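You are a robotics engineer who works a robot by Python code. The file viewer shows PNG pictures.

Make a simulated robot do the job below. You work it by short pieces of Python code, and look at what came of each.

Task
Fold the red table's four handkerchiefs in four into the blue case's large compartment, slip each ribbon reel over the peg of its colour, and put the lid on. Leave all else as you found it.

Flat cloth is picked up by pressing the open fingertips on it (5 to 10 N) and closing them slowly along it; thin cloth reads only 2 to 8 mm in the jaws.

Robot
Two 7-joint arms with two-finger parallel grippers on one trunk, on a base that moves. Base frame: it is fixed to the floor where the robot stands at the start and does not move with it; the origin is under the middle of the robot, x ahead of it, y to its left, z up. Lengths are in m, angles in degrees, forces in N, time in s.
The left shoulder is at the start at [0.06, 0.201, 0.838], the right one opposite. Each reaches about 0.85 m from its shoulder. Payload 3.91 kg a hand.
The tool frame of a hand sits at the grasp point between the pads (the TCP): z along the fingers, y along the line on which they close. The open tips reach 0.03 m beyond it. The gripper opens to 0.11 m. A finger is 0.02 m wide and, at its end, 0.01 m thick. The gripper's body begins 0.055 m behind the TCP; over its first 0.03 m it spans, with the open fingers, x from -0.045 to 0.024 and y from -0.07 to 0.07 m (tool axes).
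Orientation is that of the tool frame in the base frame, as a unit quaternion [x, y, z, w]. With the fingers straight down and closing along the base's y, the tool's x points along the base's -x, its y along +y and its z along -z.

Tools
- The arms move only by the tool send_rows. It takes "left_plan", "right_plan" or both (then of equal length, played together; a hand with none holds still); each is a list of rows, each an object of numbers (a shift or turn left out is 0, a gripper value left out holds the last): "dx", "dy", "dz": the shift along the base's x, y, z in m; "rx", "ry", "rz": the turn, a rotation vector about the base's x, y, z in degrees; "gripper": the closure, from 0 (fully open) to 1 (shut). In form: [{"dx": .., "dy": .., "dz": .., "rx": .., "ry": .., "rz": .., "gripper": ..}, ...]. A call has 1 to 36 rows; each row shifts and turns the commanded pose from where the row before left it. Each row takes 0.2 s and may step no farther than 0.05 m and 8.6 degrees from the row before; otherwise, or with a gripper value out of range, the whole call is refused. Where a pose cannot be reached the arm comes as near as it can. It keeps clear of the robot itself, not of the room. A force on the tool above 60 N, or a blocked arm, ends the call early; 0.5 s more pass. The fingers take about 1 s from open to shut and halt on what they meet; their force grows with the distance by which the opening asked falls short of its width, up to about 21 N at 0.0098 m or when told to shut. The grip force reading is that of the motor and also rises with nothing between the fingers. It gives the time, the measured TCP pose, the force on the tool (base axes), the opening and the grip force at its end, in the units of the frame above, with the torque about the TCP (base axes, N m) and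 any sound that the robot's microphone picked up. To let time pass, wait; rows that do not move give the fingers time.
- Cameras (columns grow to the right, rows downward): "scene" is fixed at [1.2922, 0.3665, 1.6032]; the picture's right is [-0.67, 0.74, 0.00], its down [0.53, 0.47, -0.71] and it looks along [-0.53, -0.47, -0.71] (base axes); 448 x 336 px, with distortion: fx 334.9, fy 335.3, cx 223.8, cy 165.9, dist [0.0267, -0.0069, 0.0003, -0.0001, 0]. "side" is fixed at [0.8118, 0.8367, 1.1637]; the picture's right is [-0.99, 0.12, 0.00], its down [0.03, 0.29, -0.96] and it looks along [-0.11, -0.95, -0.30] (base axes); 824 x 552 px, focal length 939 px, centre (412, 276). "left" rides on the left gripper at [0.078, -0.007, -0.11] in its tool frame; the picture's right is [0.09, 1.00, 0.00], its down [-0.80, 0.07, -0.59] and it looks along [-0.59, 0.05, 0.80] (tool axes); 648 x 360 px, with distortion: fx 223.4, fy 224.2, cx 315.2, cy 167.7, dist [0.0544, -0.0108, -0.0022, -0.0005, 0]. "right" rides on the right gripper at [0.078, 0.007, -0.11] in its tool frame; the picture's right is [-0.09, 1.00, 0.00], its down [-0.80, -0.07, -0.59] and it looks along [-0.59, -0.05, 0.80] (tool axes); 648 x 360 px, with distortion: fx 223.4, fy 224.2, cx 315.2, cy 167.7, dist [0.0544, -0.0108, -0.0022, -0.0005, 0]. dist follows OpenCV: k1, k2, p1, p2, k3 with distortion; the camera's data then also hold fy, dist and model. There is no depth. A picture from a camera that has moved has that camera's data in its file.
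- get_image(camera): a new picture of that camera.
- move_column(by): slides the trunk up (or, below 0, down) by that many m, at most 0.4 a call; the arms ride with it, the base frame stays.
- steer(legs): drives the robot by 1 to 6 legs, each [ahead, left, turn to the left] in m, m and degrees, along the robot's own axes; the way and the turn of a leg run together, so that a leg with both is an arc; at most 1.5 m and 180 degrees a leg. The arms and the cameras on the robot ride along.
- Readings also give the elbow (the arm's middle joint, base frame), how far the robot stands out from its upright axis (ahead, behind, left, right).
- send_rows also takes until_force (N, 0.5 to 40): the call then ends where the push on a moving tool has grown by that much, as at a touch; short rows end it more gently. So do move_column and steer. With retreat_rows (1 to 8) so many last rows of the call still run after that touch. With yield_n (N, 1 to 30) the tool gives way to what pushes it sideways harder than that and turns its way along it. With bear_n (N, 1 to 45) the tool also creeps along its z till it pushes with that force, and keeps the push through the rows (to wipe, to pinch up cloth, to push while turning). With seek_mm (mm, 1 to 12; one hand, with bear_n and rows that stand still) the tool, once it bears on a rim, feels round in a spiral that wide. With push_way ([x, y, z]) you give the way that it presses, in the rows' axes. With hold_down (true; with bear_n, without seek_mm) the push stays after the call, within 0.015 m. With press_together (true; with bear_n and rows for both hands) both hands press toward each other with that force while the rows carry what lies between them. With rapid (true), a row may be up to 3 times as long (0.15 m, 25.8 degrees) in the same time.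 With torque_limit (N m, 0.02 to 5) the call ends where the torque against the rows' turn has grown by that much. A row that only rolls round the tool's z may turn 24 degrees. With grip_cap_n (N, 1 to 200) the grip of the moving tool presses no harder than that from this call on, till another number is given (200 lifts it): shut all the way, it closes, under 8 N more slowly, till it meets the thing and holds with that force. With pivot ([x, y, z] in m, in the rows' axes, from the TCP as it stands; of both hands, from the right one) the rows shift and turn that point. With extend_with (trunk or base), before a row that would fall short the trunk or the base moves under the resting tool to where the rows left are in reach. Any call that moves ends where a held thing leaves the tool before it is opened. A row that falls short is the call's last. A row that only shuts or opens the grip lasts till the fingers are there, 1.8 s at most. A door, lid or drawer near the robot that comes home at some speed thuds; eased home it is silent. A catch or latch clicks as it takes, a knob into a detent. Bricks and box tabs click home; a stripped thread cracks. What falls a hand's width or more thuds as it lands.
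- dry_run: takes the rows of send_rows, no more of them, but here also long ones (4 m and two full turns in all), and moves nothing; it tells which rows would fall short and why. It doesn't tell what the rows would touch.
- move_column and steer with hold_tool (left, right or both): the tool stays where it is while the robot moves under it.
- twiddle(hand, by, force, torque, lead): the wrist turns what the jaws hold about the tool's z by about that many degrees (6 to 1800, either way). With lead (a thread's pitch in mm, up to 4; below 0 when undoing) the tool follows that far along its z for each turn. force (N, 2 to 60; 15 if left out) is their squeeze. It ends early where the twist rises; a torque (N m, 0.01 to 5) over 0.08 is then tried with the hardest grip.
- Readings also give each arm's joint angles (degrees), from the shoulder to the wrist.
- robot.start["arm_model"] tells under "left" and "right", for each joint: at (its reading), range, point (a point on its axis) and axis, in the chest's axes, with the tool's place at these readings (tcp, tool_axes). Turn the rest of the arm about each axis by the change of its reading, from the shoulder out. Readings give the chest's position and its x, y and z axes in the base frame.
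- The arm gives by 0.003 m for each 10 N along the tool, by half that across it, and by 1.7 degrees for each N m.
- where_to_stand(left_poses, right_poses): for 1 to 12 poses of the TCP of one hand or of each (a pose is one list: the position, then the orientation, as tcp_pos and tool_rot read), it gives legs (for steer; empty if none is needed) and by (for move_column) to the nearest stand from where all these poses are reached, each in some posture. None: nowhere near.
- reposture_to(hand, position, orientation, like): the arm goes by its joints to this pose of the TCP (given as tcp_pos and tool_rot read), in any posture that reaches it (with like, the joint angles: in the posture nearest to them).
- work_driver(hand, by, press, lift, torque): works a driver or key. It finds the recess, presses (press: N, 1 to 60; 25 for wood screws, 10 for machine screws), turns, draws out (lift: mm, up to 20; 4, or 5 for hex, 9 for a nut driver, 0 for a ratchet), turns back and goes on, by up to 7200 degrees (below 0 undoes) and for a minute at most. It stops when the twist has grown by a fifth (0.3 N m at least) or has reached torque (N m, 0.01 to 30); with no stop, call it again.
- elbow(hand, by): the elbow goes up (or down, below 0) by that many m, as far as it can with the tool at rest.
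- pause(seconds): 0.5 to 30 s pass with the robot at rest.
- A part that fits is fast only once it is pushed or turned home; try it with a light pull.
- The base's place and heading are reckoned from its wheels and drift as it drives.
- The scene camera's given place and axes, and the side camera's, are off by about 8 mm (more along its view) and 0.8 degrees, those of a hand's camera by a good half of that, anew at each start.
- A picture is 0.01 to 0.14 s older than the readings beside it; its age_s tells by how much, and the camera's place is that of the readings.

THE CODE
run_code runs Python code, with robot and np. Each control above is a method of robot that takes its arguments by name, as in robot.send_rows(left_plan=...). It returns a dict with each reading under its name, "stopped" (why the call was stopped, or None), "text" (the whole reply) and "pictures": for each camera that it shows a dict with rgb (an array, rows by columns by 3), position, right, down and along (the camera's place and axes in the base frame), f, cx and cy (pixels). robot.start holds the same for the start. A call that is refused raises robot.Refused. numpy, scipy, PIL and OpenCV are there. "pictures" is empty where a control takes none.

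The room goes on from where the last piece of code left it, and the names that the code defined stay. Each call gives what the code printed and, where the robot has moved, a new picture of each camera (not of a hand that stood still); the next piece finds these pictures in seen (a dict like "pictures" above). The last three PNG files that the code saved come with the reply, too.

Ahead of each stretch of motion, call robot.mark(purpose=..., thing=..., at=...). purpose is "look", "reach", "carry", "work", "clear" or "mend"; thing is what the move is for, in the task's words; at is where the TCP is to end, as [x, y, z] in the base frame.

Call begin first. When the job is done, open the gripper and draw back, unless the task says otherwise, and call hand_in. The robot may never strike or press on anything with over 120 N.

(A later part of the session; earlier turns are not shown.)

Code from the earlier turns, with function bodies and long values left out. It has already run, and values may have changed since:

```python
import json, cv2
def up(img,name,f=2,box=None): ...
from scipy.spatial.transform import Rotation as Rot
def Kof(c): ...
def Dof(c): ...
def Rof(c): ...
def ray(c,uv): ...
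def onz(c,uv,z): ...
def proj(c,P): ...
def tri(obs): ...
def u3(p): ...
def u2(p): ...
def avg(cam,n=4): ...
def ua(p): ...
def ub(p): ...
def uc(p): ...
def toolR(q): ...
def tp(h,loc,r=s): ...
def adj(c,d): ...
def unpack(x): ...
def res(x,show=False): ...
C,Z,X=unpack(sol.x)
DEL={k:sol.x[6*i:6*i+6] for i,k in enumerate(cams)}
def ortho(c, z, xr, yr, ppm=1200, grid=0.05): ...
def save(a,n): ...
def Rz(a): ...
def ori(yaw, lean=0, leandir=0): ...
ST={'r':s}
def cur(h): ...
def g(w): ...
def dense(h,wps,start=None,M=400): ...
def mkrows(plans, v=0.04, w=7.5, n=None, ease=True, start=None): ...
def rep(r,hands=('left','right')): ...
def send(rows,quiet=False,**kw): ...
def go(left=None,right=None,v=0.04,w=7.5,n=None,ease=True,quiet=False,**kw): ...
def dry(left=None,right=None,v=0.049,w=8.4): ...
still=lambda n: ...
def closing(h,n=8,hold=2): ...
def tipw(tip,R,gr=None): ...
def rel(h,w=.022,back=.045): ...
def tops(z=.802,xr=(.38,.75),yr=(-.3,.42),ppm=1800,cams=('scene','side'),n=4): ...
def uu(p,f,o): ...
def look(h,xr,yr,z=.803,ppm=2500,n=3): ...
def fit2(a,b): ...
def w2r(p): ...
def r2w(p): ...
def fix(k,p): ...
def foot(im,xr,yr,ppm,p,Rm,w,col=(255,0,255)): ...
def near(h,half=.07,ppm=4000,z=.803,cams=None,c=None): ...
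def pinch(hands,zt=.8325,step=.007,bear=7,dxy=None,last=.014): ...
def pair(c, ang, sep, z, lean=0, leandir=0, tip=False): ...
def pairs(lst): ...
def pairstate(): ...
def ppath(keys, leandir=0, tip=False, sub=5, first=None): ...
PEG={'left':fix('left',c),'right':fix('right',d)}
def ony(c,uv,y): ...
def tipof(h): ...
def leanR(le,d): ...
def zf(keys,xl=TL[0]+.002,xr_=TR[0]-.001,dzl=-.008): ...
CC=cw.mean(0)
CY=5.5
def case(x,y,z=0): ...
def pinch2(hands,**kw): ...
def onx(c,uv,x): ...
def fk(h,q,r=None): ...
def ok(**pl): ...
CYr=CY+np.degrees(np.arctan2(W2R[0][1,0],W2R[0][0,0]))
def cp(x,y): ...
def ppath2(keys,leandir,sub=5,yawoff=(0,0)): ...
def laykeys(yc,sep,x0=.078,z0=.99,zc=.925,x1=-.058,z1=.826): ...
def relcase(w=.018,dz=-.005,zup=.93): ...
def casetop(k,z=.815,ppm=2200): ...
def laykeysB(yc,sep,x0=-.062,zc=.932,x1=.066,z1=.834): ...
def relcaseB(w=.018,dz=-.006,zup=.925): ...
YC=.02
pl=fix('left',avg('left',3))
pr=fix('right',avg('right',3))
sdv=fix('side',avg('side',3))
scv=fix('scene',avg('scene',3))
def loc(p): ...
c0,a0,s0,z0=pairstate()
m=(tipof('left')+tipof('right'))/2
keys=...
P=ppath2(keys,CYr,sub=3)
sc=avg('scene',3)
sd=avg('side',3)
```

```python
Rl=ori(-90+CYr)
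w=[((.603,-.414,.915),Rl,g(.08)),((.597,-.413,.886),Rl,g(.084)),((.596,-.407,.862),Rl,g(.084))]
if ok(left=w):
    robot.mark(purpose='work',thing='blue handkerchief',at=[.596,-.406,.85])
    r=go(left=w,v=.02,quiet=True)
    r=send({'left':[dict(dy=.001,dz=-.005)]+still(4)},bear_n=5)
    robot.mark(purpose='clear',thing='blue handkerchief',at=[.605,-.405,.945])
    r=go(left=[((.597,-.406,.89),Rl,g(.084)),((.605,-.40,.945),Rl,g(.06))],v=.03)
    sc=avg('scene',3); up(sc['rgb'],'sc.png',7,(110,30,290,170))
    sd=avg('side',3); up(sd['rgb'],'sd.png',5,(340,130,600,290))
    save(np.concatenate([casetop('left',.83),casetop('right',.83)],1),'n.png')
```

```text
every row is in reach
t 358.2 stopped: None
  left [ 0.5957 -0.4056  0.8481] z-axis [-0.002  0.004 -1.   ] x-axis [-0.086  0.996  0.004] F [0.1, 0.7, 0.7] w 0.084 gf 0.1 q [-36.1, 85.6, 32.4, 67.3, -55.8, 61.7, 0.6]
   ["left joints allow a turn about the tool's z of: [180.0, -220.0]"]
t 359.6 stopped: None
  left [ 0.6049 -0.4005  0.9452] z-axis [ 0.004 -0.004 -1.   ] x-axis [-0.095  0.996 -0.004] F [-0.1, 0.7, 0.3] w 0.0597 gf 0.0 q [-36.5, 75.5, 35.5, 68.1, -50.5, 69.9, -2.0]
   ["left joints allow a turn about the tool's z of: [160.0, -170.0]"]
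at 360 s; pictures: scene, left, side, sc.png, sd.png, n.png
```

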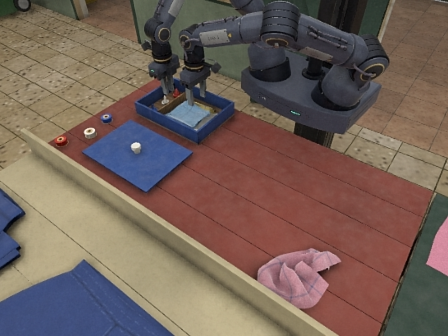

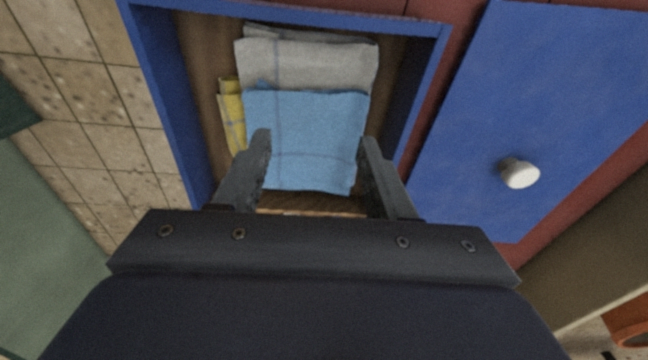

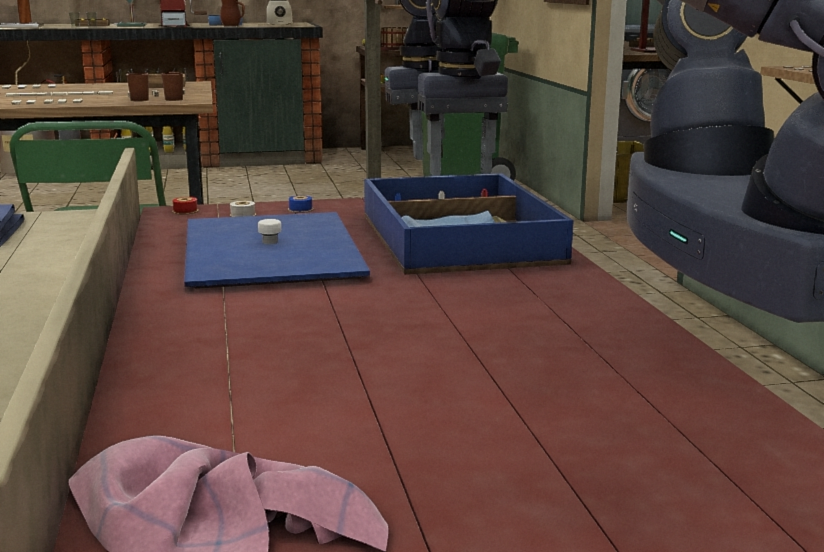

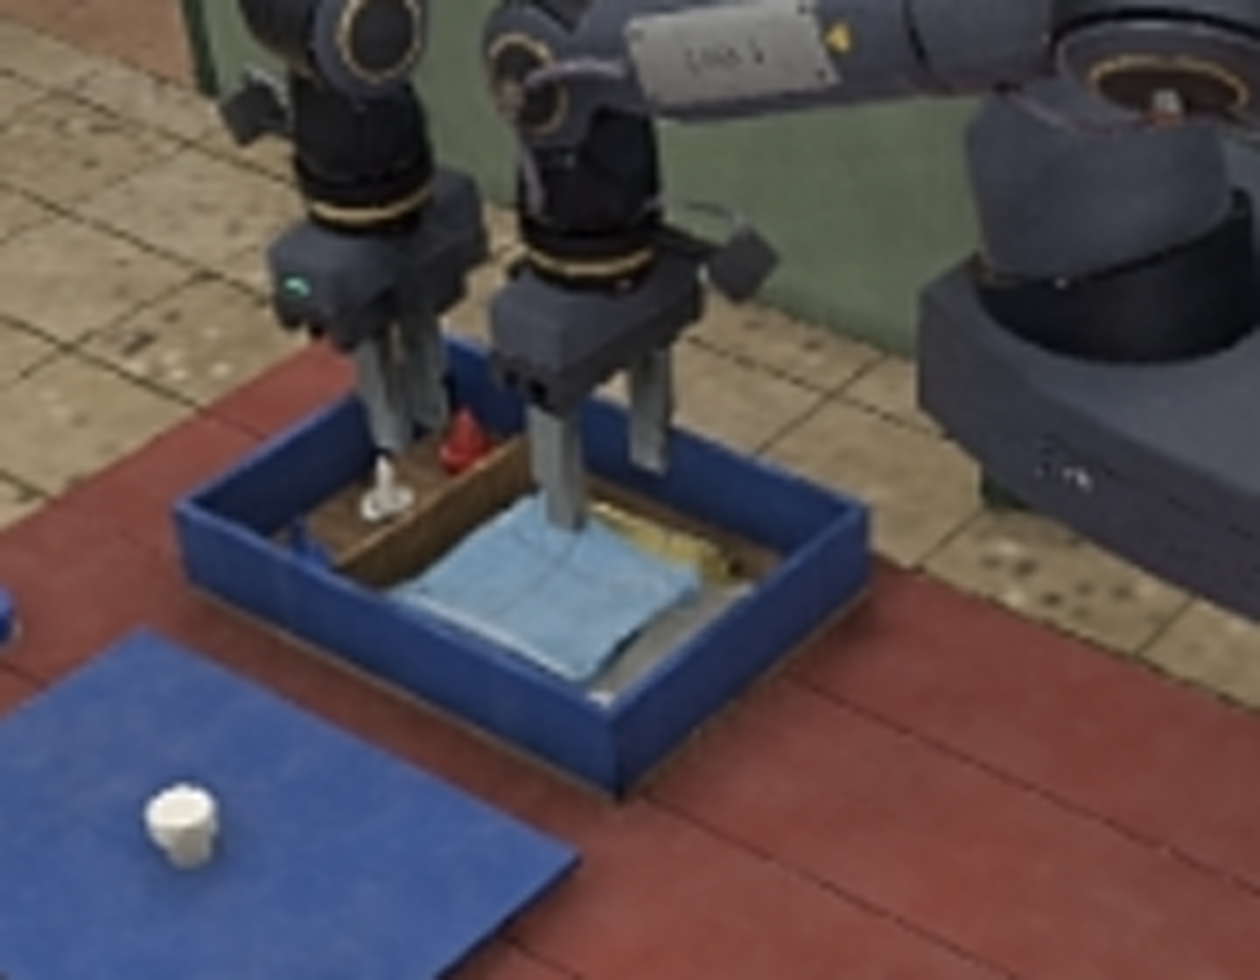

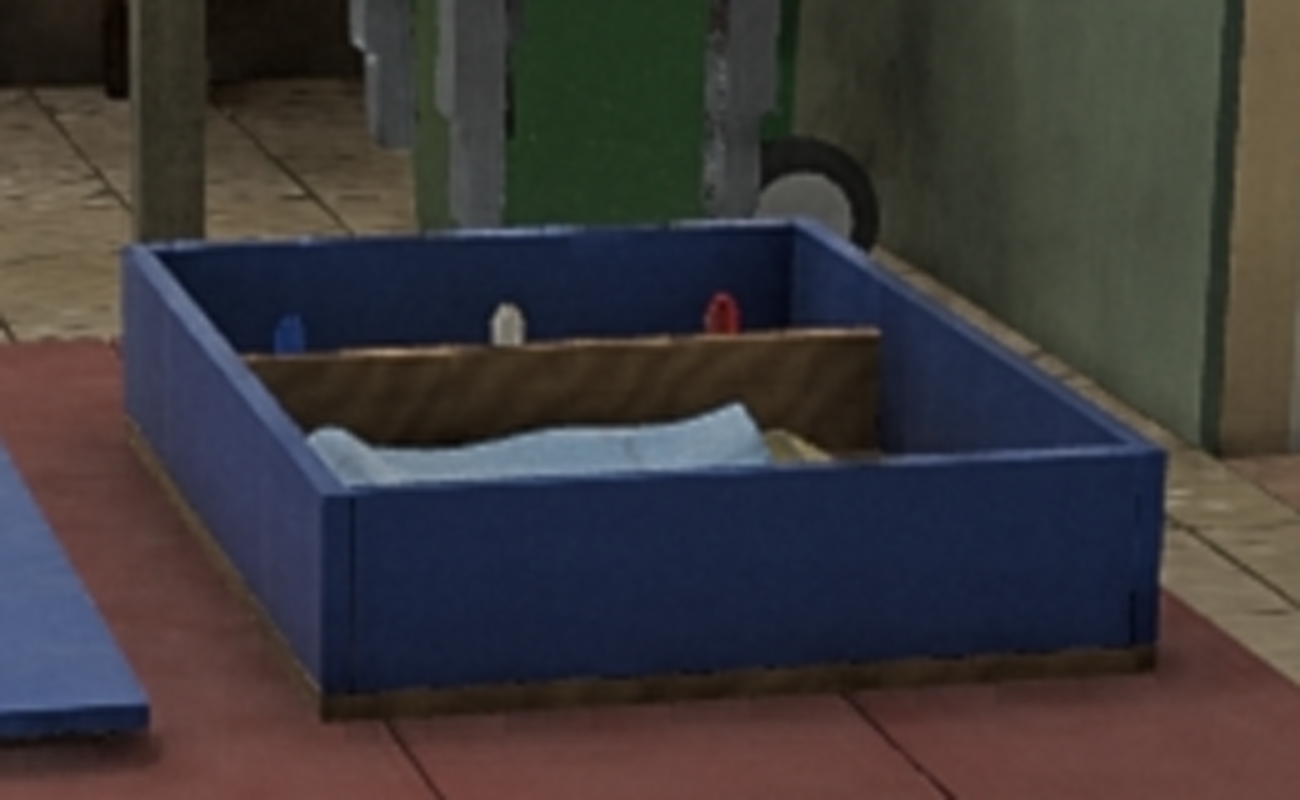

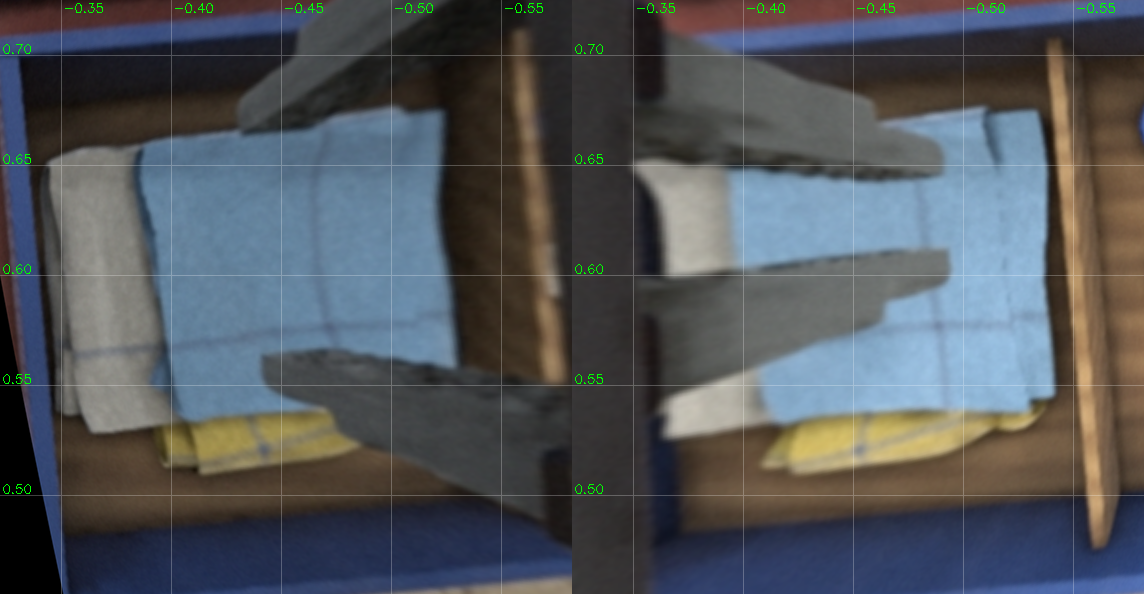

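```python
sc=avg('scene',8); sd=avg('side',6)
up(sc['rgb'],'sc.png',12,(245,235,355,320))
up(sd['rgb'],'sd.png',5,(55,420,405,552))
scv=fix('scene',sc); sdv=fix('side',sd)
save(np.concatenate([ortho(scv,.81,(.72,1.02),(.08,.36),3000),ortho(sdv,.81,(.72,1.02),(.08,.36),3000)],1),'t.png')
```

```text
at 360 s; pictures: sc.png, sd.png, t.png
```

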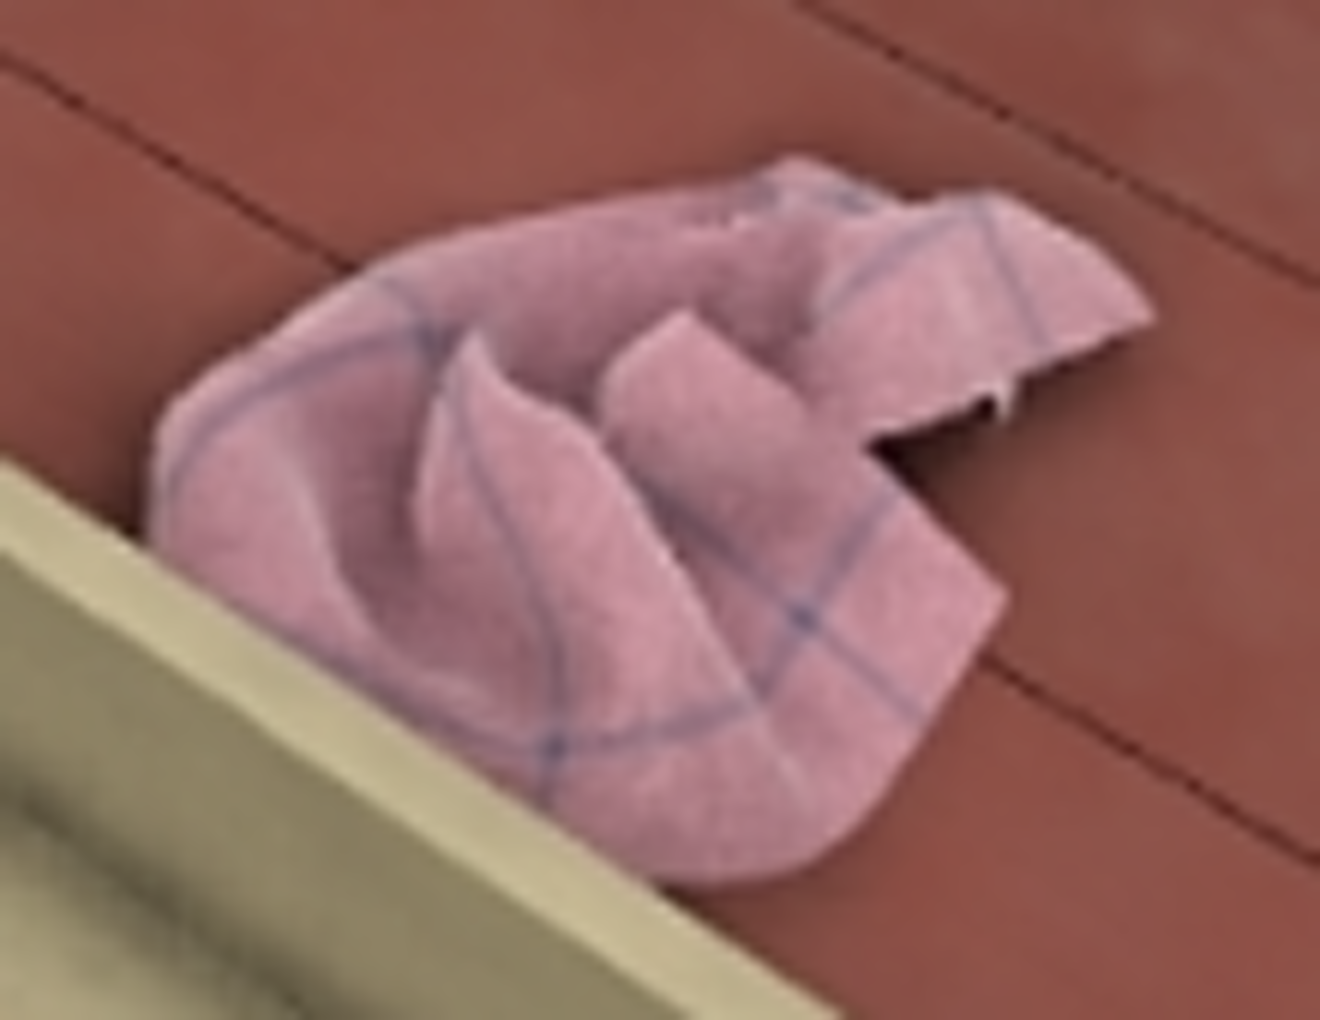

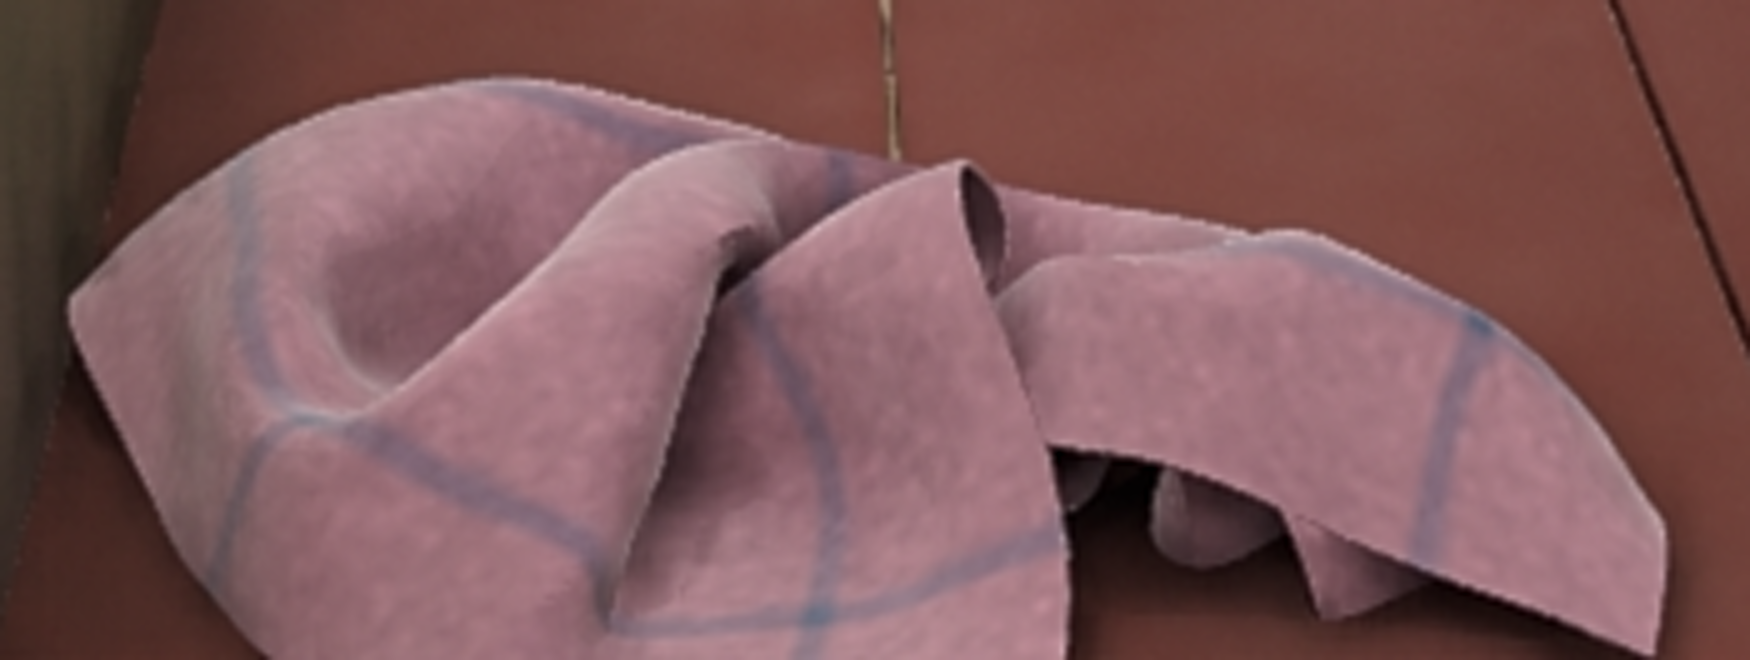

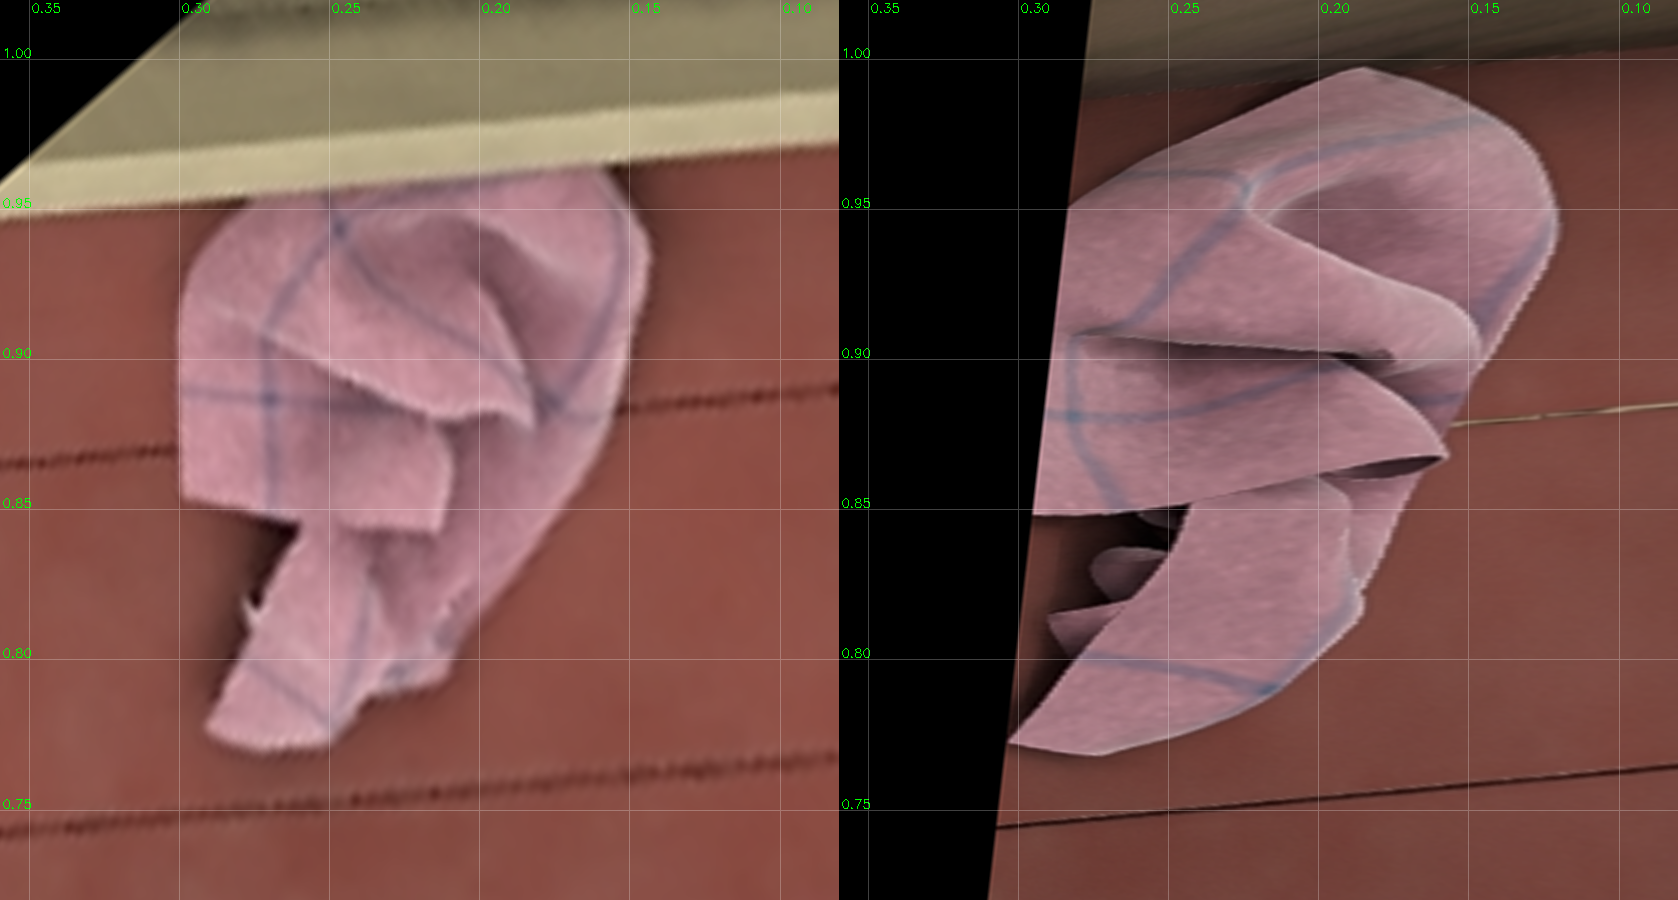

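```python
sp=robot.start['pictures']
for k in sp: print(k,np.round(sp[k]['position'],3),np.round(sp[k]['along'],2))
up(np.concatenate([sp['left']['rgb'],sp['right']['rgb']],0),'st.png',2)
up(sp['scene']['rgb'],'sc0.png',3)
up(avg('scene',4)['rgb'],'sc.png',6,(240,80,448,260))
print(robot.start['text'][:1500])
```

```text
scene [1.292 0.366 1.603] [-0.52 -0.47 -0.71]
right [ 0.27  -0.272  1.105] [ 0.59 -0.05 -0.8 ]
left [0.457 0.139 1.077] [ 0.59  0.05 -0.8 ]
side [0.812 0.837 1.164] [-0.11 -0.95 -0.3 ]
time_s: 0.0
left_tcp_pos: [0.534, 0.1456, 0.9671]
left_tool_rot: [-0.001, 1.0, 0.0, 0.0]
left_contact_force: [0.0, 0.0, 0.0]
left_moment: [0.0, 0.0, 0.0]
left_gripper_width: 0.1101
left_grasp_force: 0.1
left_joint angles: [-23.0, 34.1, -7.1, 53.2, -15.3, 98.4, 15.4]
left_elbow: [0.234, 0.228, 1.127]
right_tcp_pos: [0.3481, -0.2789, 0.9954]
right_tool_rot: [0.001, 1.0, 0.0, 0.0]
right_contact_force: [0.0, 0.0, 0.0]
right_moment: [0.0, 0.0, 0.0]
right_gripper_width: 0.1101
right_grasp_force: 0.0
right_joint angles: [-3.6, -3.4, 6.3, 87.9, -19.7, 98.4, 7.6]
right_elbow: [0.04, -0.318, 1.155]
trunk travel left (down, up): [-0.282, 0.308]
robot x, y, heading: [-0.0011, 0.0, -0.0]
stands out: [0.58, 0.29, 0.3, 0.38]
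chest position: [0.0013, -0.0003, 0.8382]
chest axes: [[1.0, 0.0, -0.0016], [0.0, 1.0, 0.0004], [0.0016, -0.0004, 1.0]]
at 360 s; pictures: st.png, sc0.png, sc.png
```

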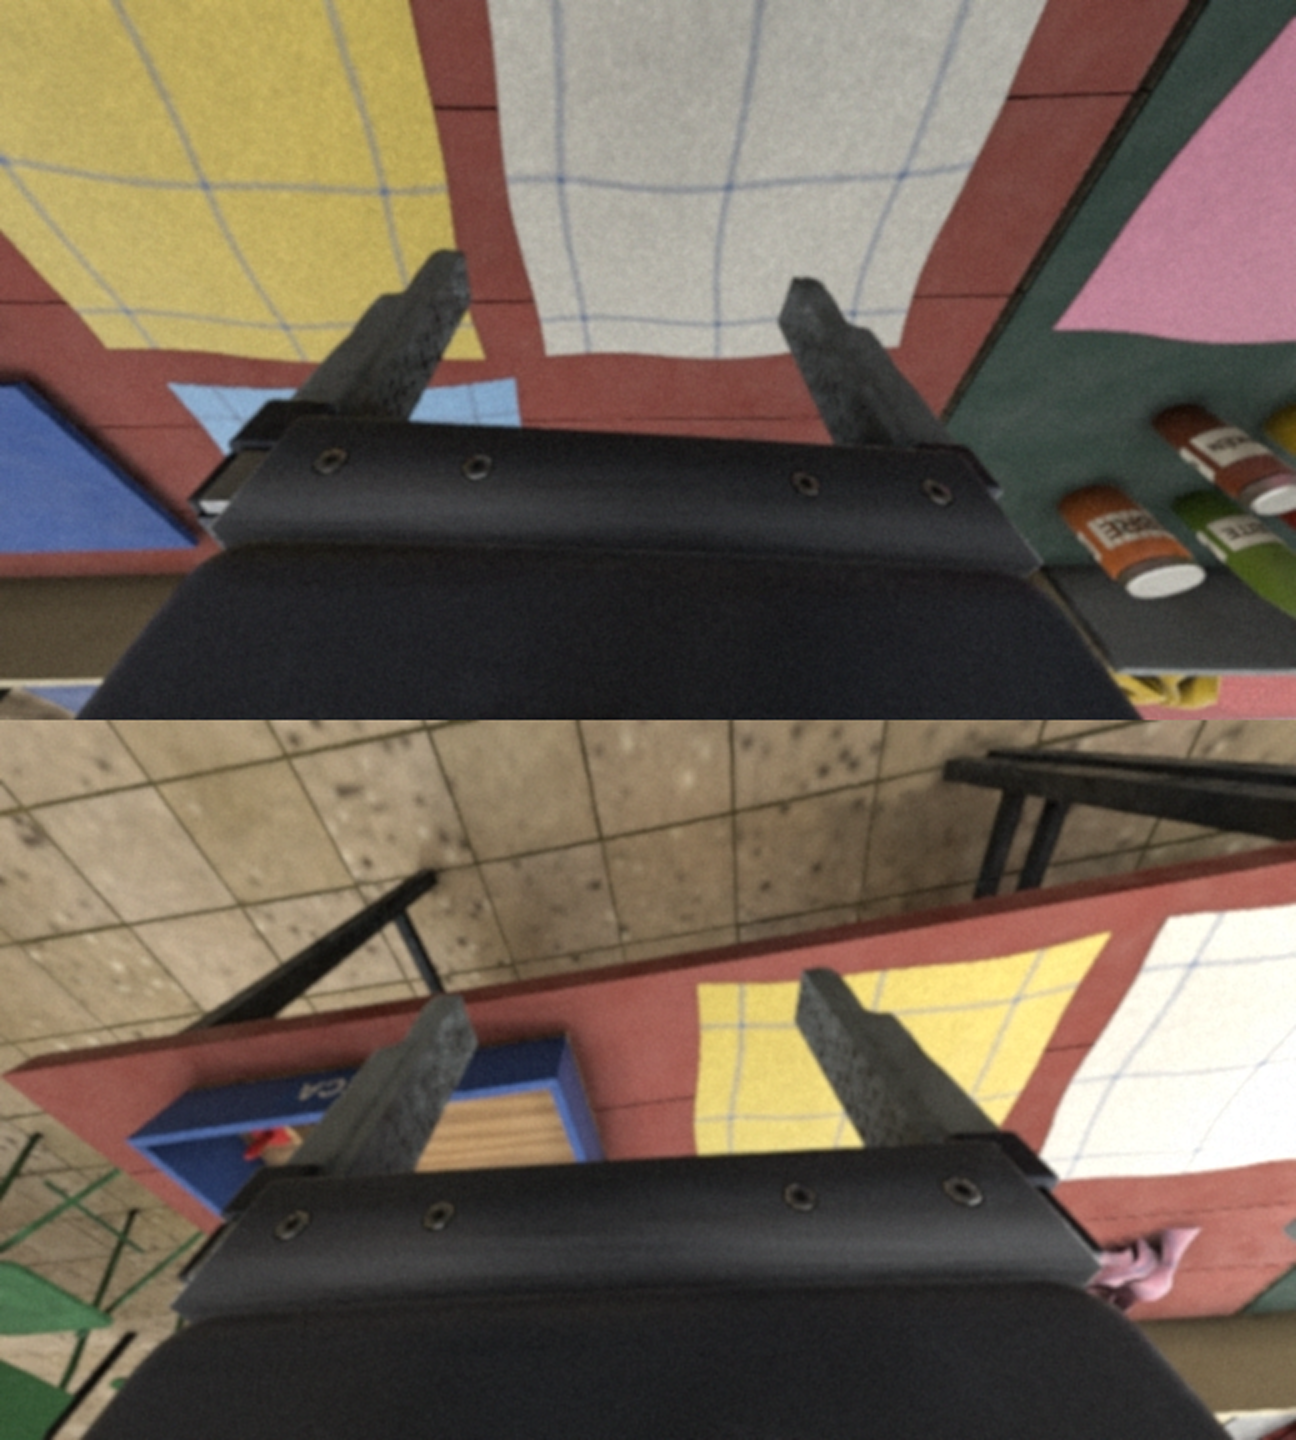

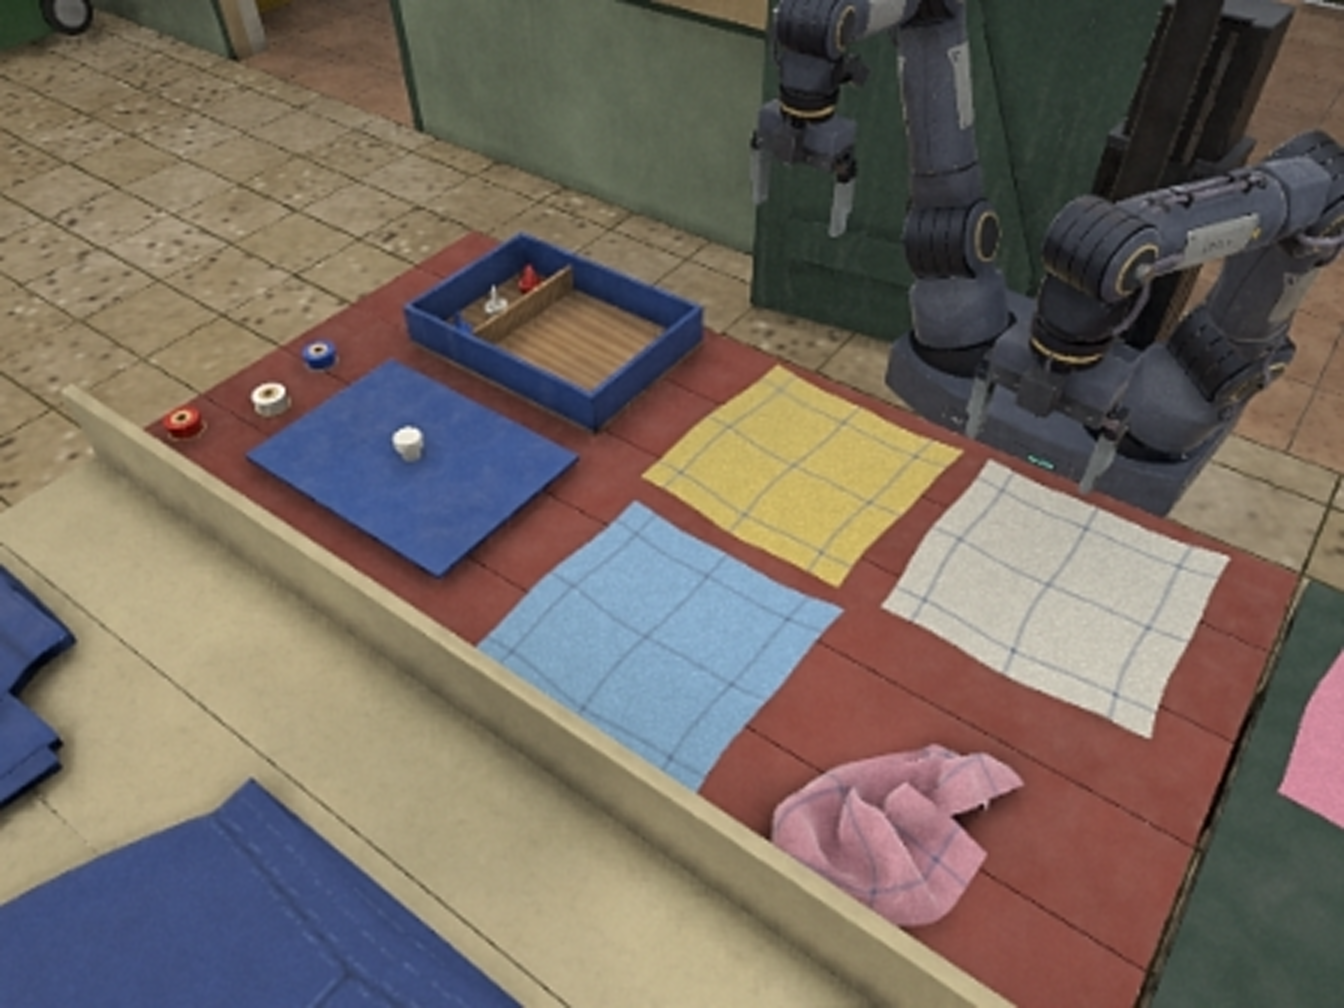

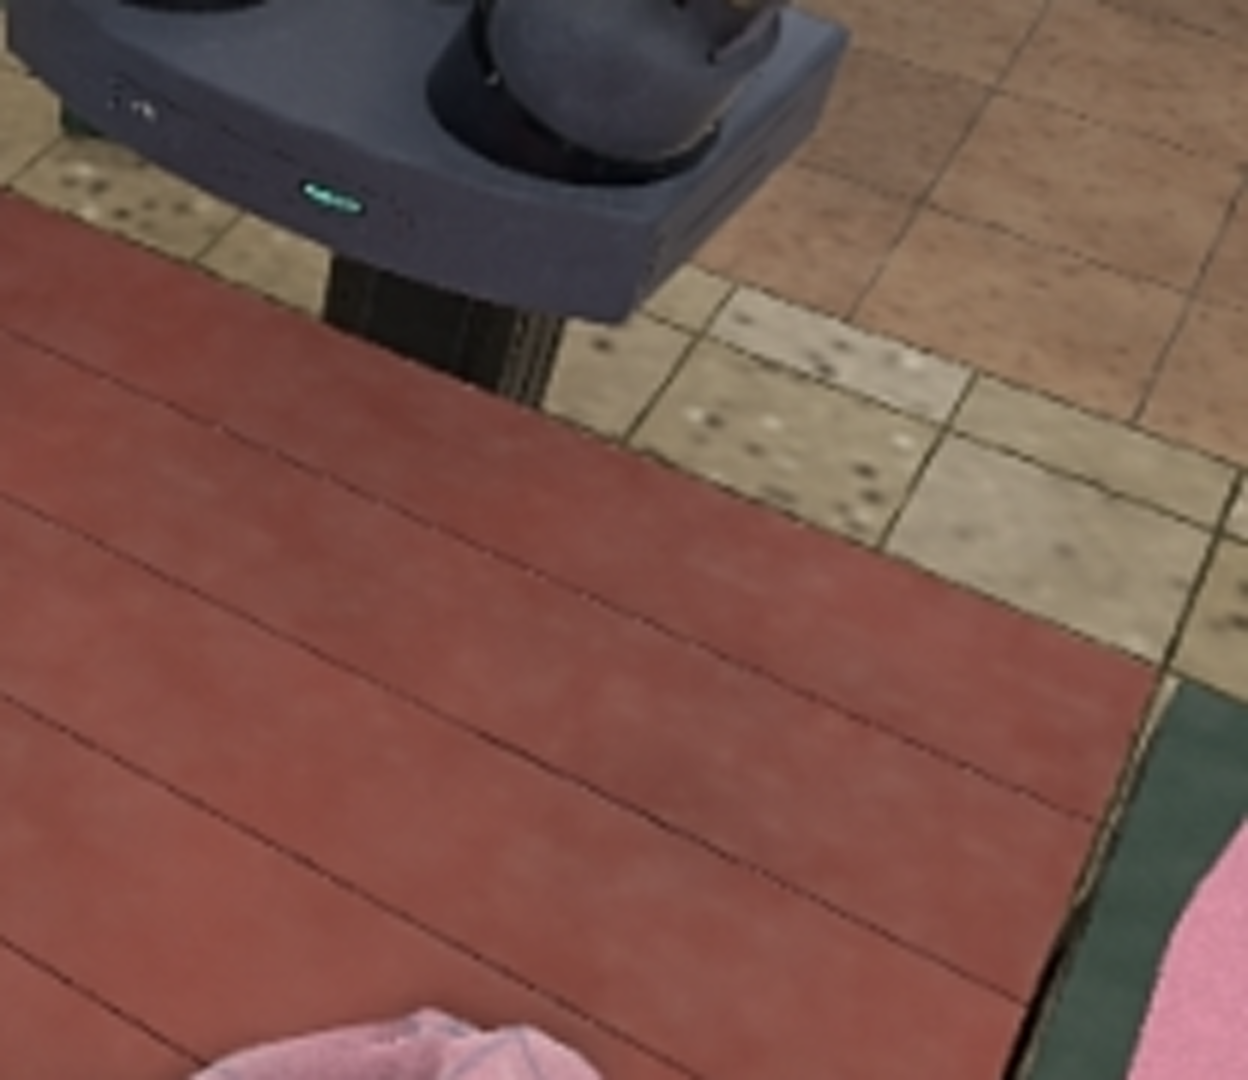

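```python
c=adj(sp['right'],DEL['right'])
for nm,uv in (('leftleg a',(944/2,(780-720)/2)),('leftleg b',(950/2,(758-720)/2)),('green',(990/2,(753-720)/2)),('rightleg',(433/2,(872-720)/2)),('rightleg2',(438/2,(885-720)/2))):
    print(nm,onz(c,uv,0.0).round(3))
# base outline from the earlier hand picture
p=PEG['right3']
for z in(.2,.25,.3):
    print(z,[ (onz(p,uv,z)[:2]-np.array([.2381,-.1537])).round(3) for uv in((372,68),(400,70),(420,85),(422,110),(410,160),(372,171))])
save(ortho(p,.25,(-.1,.7),(-.55,.25),1000),'t.png')
print(robot.start['arm_model']['right'])
```

```text
leftleg a [[0.434 0.358 0.   ]]
leftleg b [[0.397 0.357 0.   ]]
green [[0.397 0.432 0.   ]]
rightleg [[ 0.51  -0.753  0.   ]]
rightleg2 [[ 0.539 -0.752  0.   ]]
Traceback (most recent call last):
  File "code110", line 7, in <module>
    print(z,[ (onz(p,uv,z)[:2]-np.array([.2381,-.1537])).round(3) for uv in((372,68),(400,70),(420,85),(422,110),(410,160),(372,171))])
               ~~~~~~~~~~~~~~~^~~~~~~~~~~~~~~~~~~~~~~~~
ValueError: operands could not be broadcast together with shapes (1,3) (2,)
at 360 s; pictures: none, as the robot has not moved
```

```python
p=PEG['right3']
for z in(.15,.2,.3):
    print(z,[ (onz(p,uv,z)[0,:2]-np.array([.2381,-.1537])).round(3) for uv in((372,68),(400,70),(420,85),(422,110),(410,160),(372,171))])
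save(ortho(p,.2,(-.1,.7),(-.55,.25),1000),'t.png')
print(robot.start['arm_model']['right'])
```

```text
0.15 [array([-0.021, -0.246]), array([-0.144, -0.234]), array([-0.251, -0.169]), array([-0.296, -0.053]), array([-0.312,  0.232]), array([-0.107,  0.293])]
0.2 [array([-0.004, -0.257]), array([-0.121, -0.246]), array([-0.222, -0.184]), array([-0.264, -0.074]), array([-0.28 ,  0.197]), array([-0.085,  0.255])]
0.3 [array([ 0.031, -0.278]), array([-0.074, -0.268]), array([-0.165, -0.213]), array([-0.202, -0.115]), array([-0.216,  0.127]), array([-0.042,  0.179])]
{'at': [-3.57, -3.38, 6.3, 87.87, -19.67, 98.42, 7.55], 'range': [[-129.0, 129.0], [-84.0, 118.0], [-147.0, 147.0], [2.0, 152.0], [-164.0, 164.0], [-115.0, 115.0], [-172.0, 172.0]], 'point': [[0.0589, -0.146, -0.1508], [0.0587, -0.2011, 0.0004], [0.0525, -0.2361, 0.0954], [0.0383, -0.3178, 0.3169], [0.1362, -0.305, 0.3319], [0.3441, -0.2779, 0.3637], [0.3444, -0.278, 0.2937]], 'axis': [[0.0015, 0.3425, -0.9395], [-0.0629, 0.9377, 0.3418], [-0.0603, -0.3454, 0.9365], [-0.1718, 0.9278, 0.3311], [0.9804, 0.128, 0.15], [-0.1292, 0.9916, -0.0017], [0.0037, -0.0013, -1.0]], 'slides': [False, False, False, False, False, False, False], 'tcp': [0.3449, -0.2781, 0.1587], 'tool_axes': [[-1.0, 0.0022, -0.0037], [0.0022, 1.0, -0.0013], [0.0037, -0.0013, -1.0]]}
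at 360 s; pictures: t.png
```

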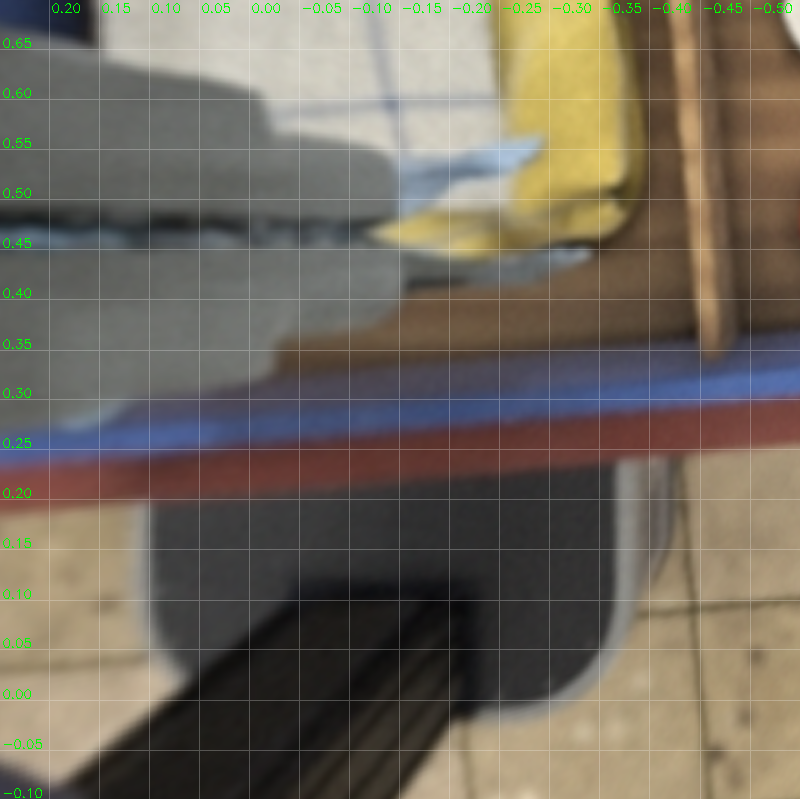

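```python
tA=tri([(scv,(245+1155/12,235+320/12)),(sdv,(55+1652/5,420+655/5))]); print('A',tA)
tAx=tri([(scv,(245+985/12,235+208/12)),(sdv,(55+1478/5,420+322/5))]); print('A cross',tAx)
tAe=tri([(scv,(245+1045/12,235+355/12)),(sdv,(55+1425/5,420+565/5))]); print('A edge stripe',tAe)
tBx=tri([(scv,(245+803/12,235+617/12)),(sdv,(55+817/5,420+617/5))]); print('B cross',tBx)
tBe=tri([(scv,(245+893/12,235+490/12)),(sdv,(55+1060/5,420+545/5))]); print('B edge stripe',tBe)
tL=tri([(scv,(245+688/12,235+310/12)),(sdv,(55+962/5,420+162/5))]); print('loop',tL)
print('B',onz(scv,(245+1008/12,235+598/12),.803))
def pose(p,Rm): return [*map(float,p),*map(float,Rot.from_matrix(Rm).as_quat())]
r=robot.where_to_stand(left_poses=[pose((.865,.287,.831),ori(-90))],right_poses=[pose((.782,.275,.831),ori(-22))]); print(r['text'])
```

```text
A (array([0.7718, 0.2924, 0.8018]), [0.2, 0.9])
A cross (array([0.792 , 0.2552, 0.832 ]), [0.1, 0.5])
A edge stripe (array([0.8008, 0.2795, 0.8098]), [0.1, 0.3])
B cross (array([0.8824, 0.2702, 0.8018]), [0.1, 0.3])
B edge stripe (array([0.8499, 0.2708, 0.8106]), [0.2, 0.9])
loop (array([0.8629, 0.2227, 0.844 ]), [0.1, 0.3])
B [[0.8514 0.3001 0.803 ]]
legs: [[0.075, 0.15, 0.0], [0.0, 0.0, 30.0]]
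by: -0.2
at 360 s; pictures: scene, side
```

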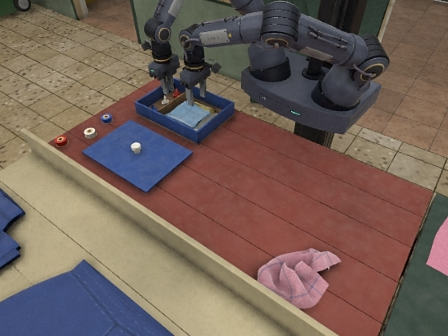

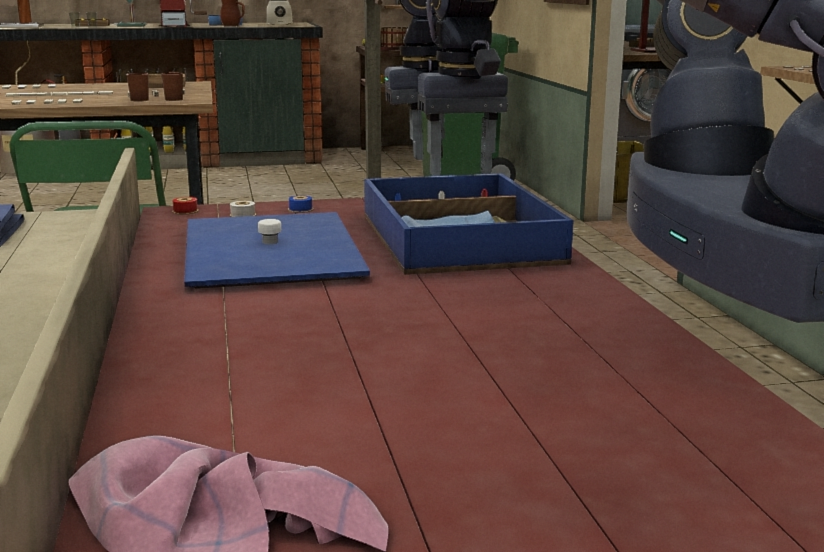

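```python
robot.mark(purpose='reach',thing='pink handkerchief',at=[.716,-.335,.945])
r=robot.steer(legs=[[.082,.187,0]]); ST['r']=r; rep(r)
print([l for l in r['text'].split('\n') if l.startswith(('robot x','chest p','trunk'))])
RA=ori(-22); RB=ori(-90)
wr=[((.70,-.15,.975),ori(75),g(.03)),((.735,.12,.975),ori(20),g(.034)),((.778,.272,.905),RA,g(.034))]
wl=[((.67,.0,.985),ori(-90),g(.05)),((.655,.28,1.02),ori(-90),g(.04)),((.66,.44,1.05),ori(-90),g(.034))]
ok(left=wl,right=wr); ok(left=wl+[wl[-1]],right=wr+[((.778,.275,.831),RA)])
```

```text
t 361.6 stopped: None
  left [ 0.6875 -0.221   0.9447] z-axis [ 0.003 -0.003 -1.   ] x-axis [-0.086  0.996 -0.003] F [0.1, 0.9, 0.1] w 0.0597 gf 0.0 q [-36.5, 75.5, 35.4, 68.1, -50.5, 69.9, -1.9]
  right [ 0.7159 -0.3442  0.945 ] z-axis [-0.037 -0.004 -0.999] x-axis [ 0.081 -0.997  0.001] F [-0.1, -0.1, 0.1] w 0.018 gf 0.0 q [14.1, 24.6, -10.5, 108.8, -22.6, 42.7, -102.0]
['trunk travel left (down, up): [-0.555, 0.035]', 'robot x, y, heading: [0.3253, 0.0311, -0.4]', 'chest position: [0.3273, 0.0259, 1.1105]']
every row is in reach
every row is in reach
at 362 s; pictures: scene, right, left, side
```

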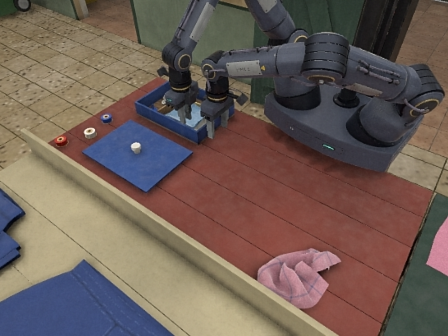

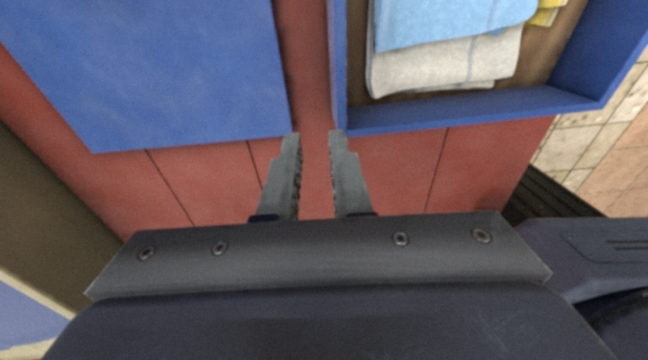

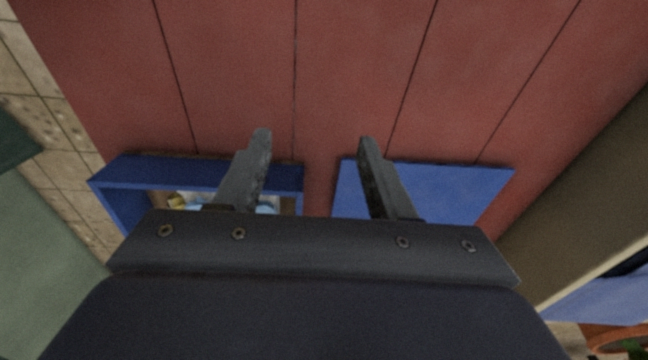

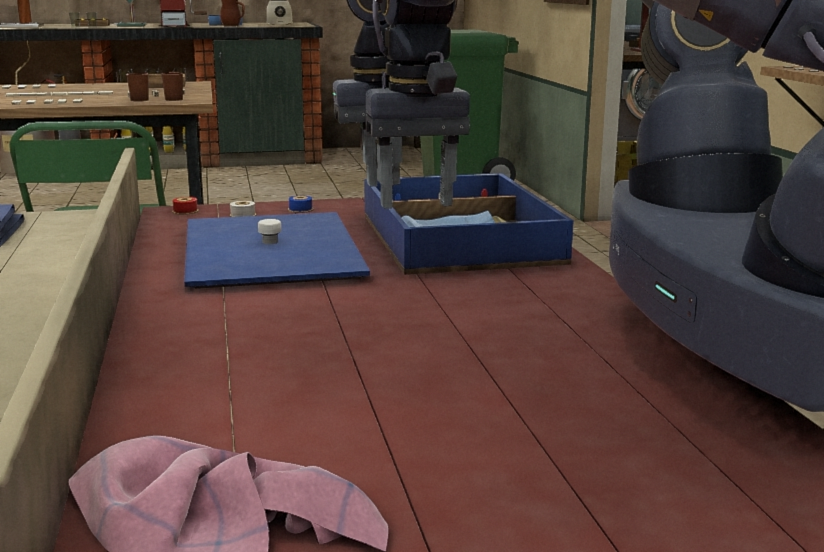

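```python
pl=fix('left',avg('left',3)); pr=fix('right',avg('right',3))
ims=[]
for c,names in((pl,('l2','l3','c2','c3')),(pr,('l2','l3','c2','c3'))):
    row=[]
    for n in names:
        q=w2r(X[n]); im=ortho(c,q[2],(q[0]-.02,q[0]+.02),(q[1]-.02,q[1]+.02),10000,grid=0)
        im=np.ascontiguousarray(im); cv2.drawMarker(im,(200,200),(255,255,0),cv2.MARKER_CROSS,40,1); row.append(im[:400,:400] if im.shape[:2]==(400,400) else cv2.resize(im,(400,400)))
    ims.append(np.concatenate(row,1))
save(np.concatenate(ims,0),'n.png')
wr=[((.70,-.15,.975),ori(75),g(.03)),((.735,.12,.975),ori(20),g(.034)),((.776,.272,.895),RA,g(.034))]
wl=[((.675,.0,.985),ori(-90),g(.05)),((.665,.28,1.02),ori(-90),g(.04)),((.68,.435,1.04),ori(-90),g(.034))]
if ok(left=wl,right=wr):
    robot.mark(purpose='reach',thing='pink handkerchief',at=[.776,.272,.895])
    r=go(left=wl,right=wr,v=.045)
    pr2=fix('right',avg('right',3)); pl2=fix('left',avg('left',3))
    save(np.concatenate([near('right',.07,6000,z=.804),ortho(pl2,.804,(.76,.90),(.20,.34),6000,grid=.02)[:840,:840]],1) if False else near('right',.07,7000,z=.804),'r.png')
    save(ortho(pl2,.804,(.72,1.0),(.12,.36),4000,grid=.02),'l.png')
```

```text
every row is in reach
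t 366.8 stopped: None
  left [0.6796 0.4347 1.0397] z-axis [-0.001 -0.004 -1.   ] x-axis [ 0.003  1.    -0.004] F [0.2, 0.8, 0.3] w 0.0336 gf 0.1 q [59.7, 9.2, 36.3, 108.3, -27.9, 58.8, -100.3]
  right [0.776  0.2714 0.8954] z-axis [-0.003 -0.006 -1.   ] x-axis [-0.929  0.371  0.001] F [-0.2, -0.1, 0.2] w 0.033 gf 0.0 q [-55.5, 84.1, -20.6, 48.5, 8.6, 64.3, 66.8]
   ["left joints allow a turn about the tool's z of: [100.0, -280.0]", "right joints allow a turn about the tool's z of: [120.0, -260.0]"]
at 367 s; pictures: scene, right, left, side, n.png, r.png, l.png
```

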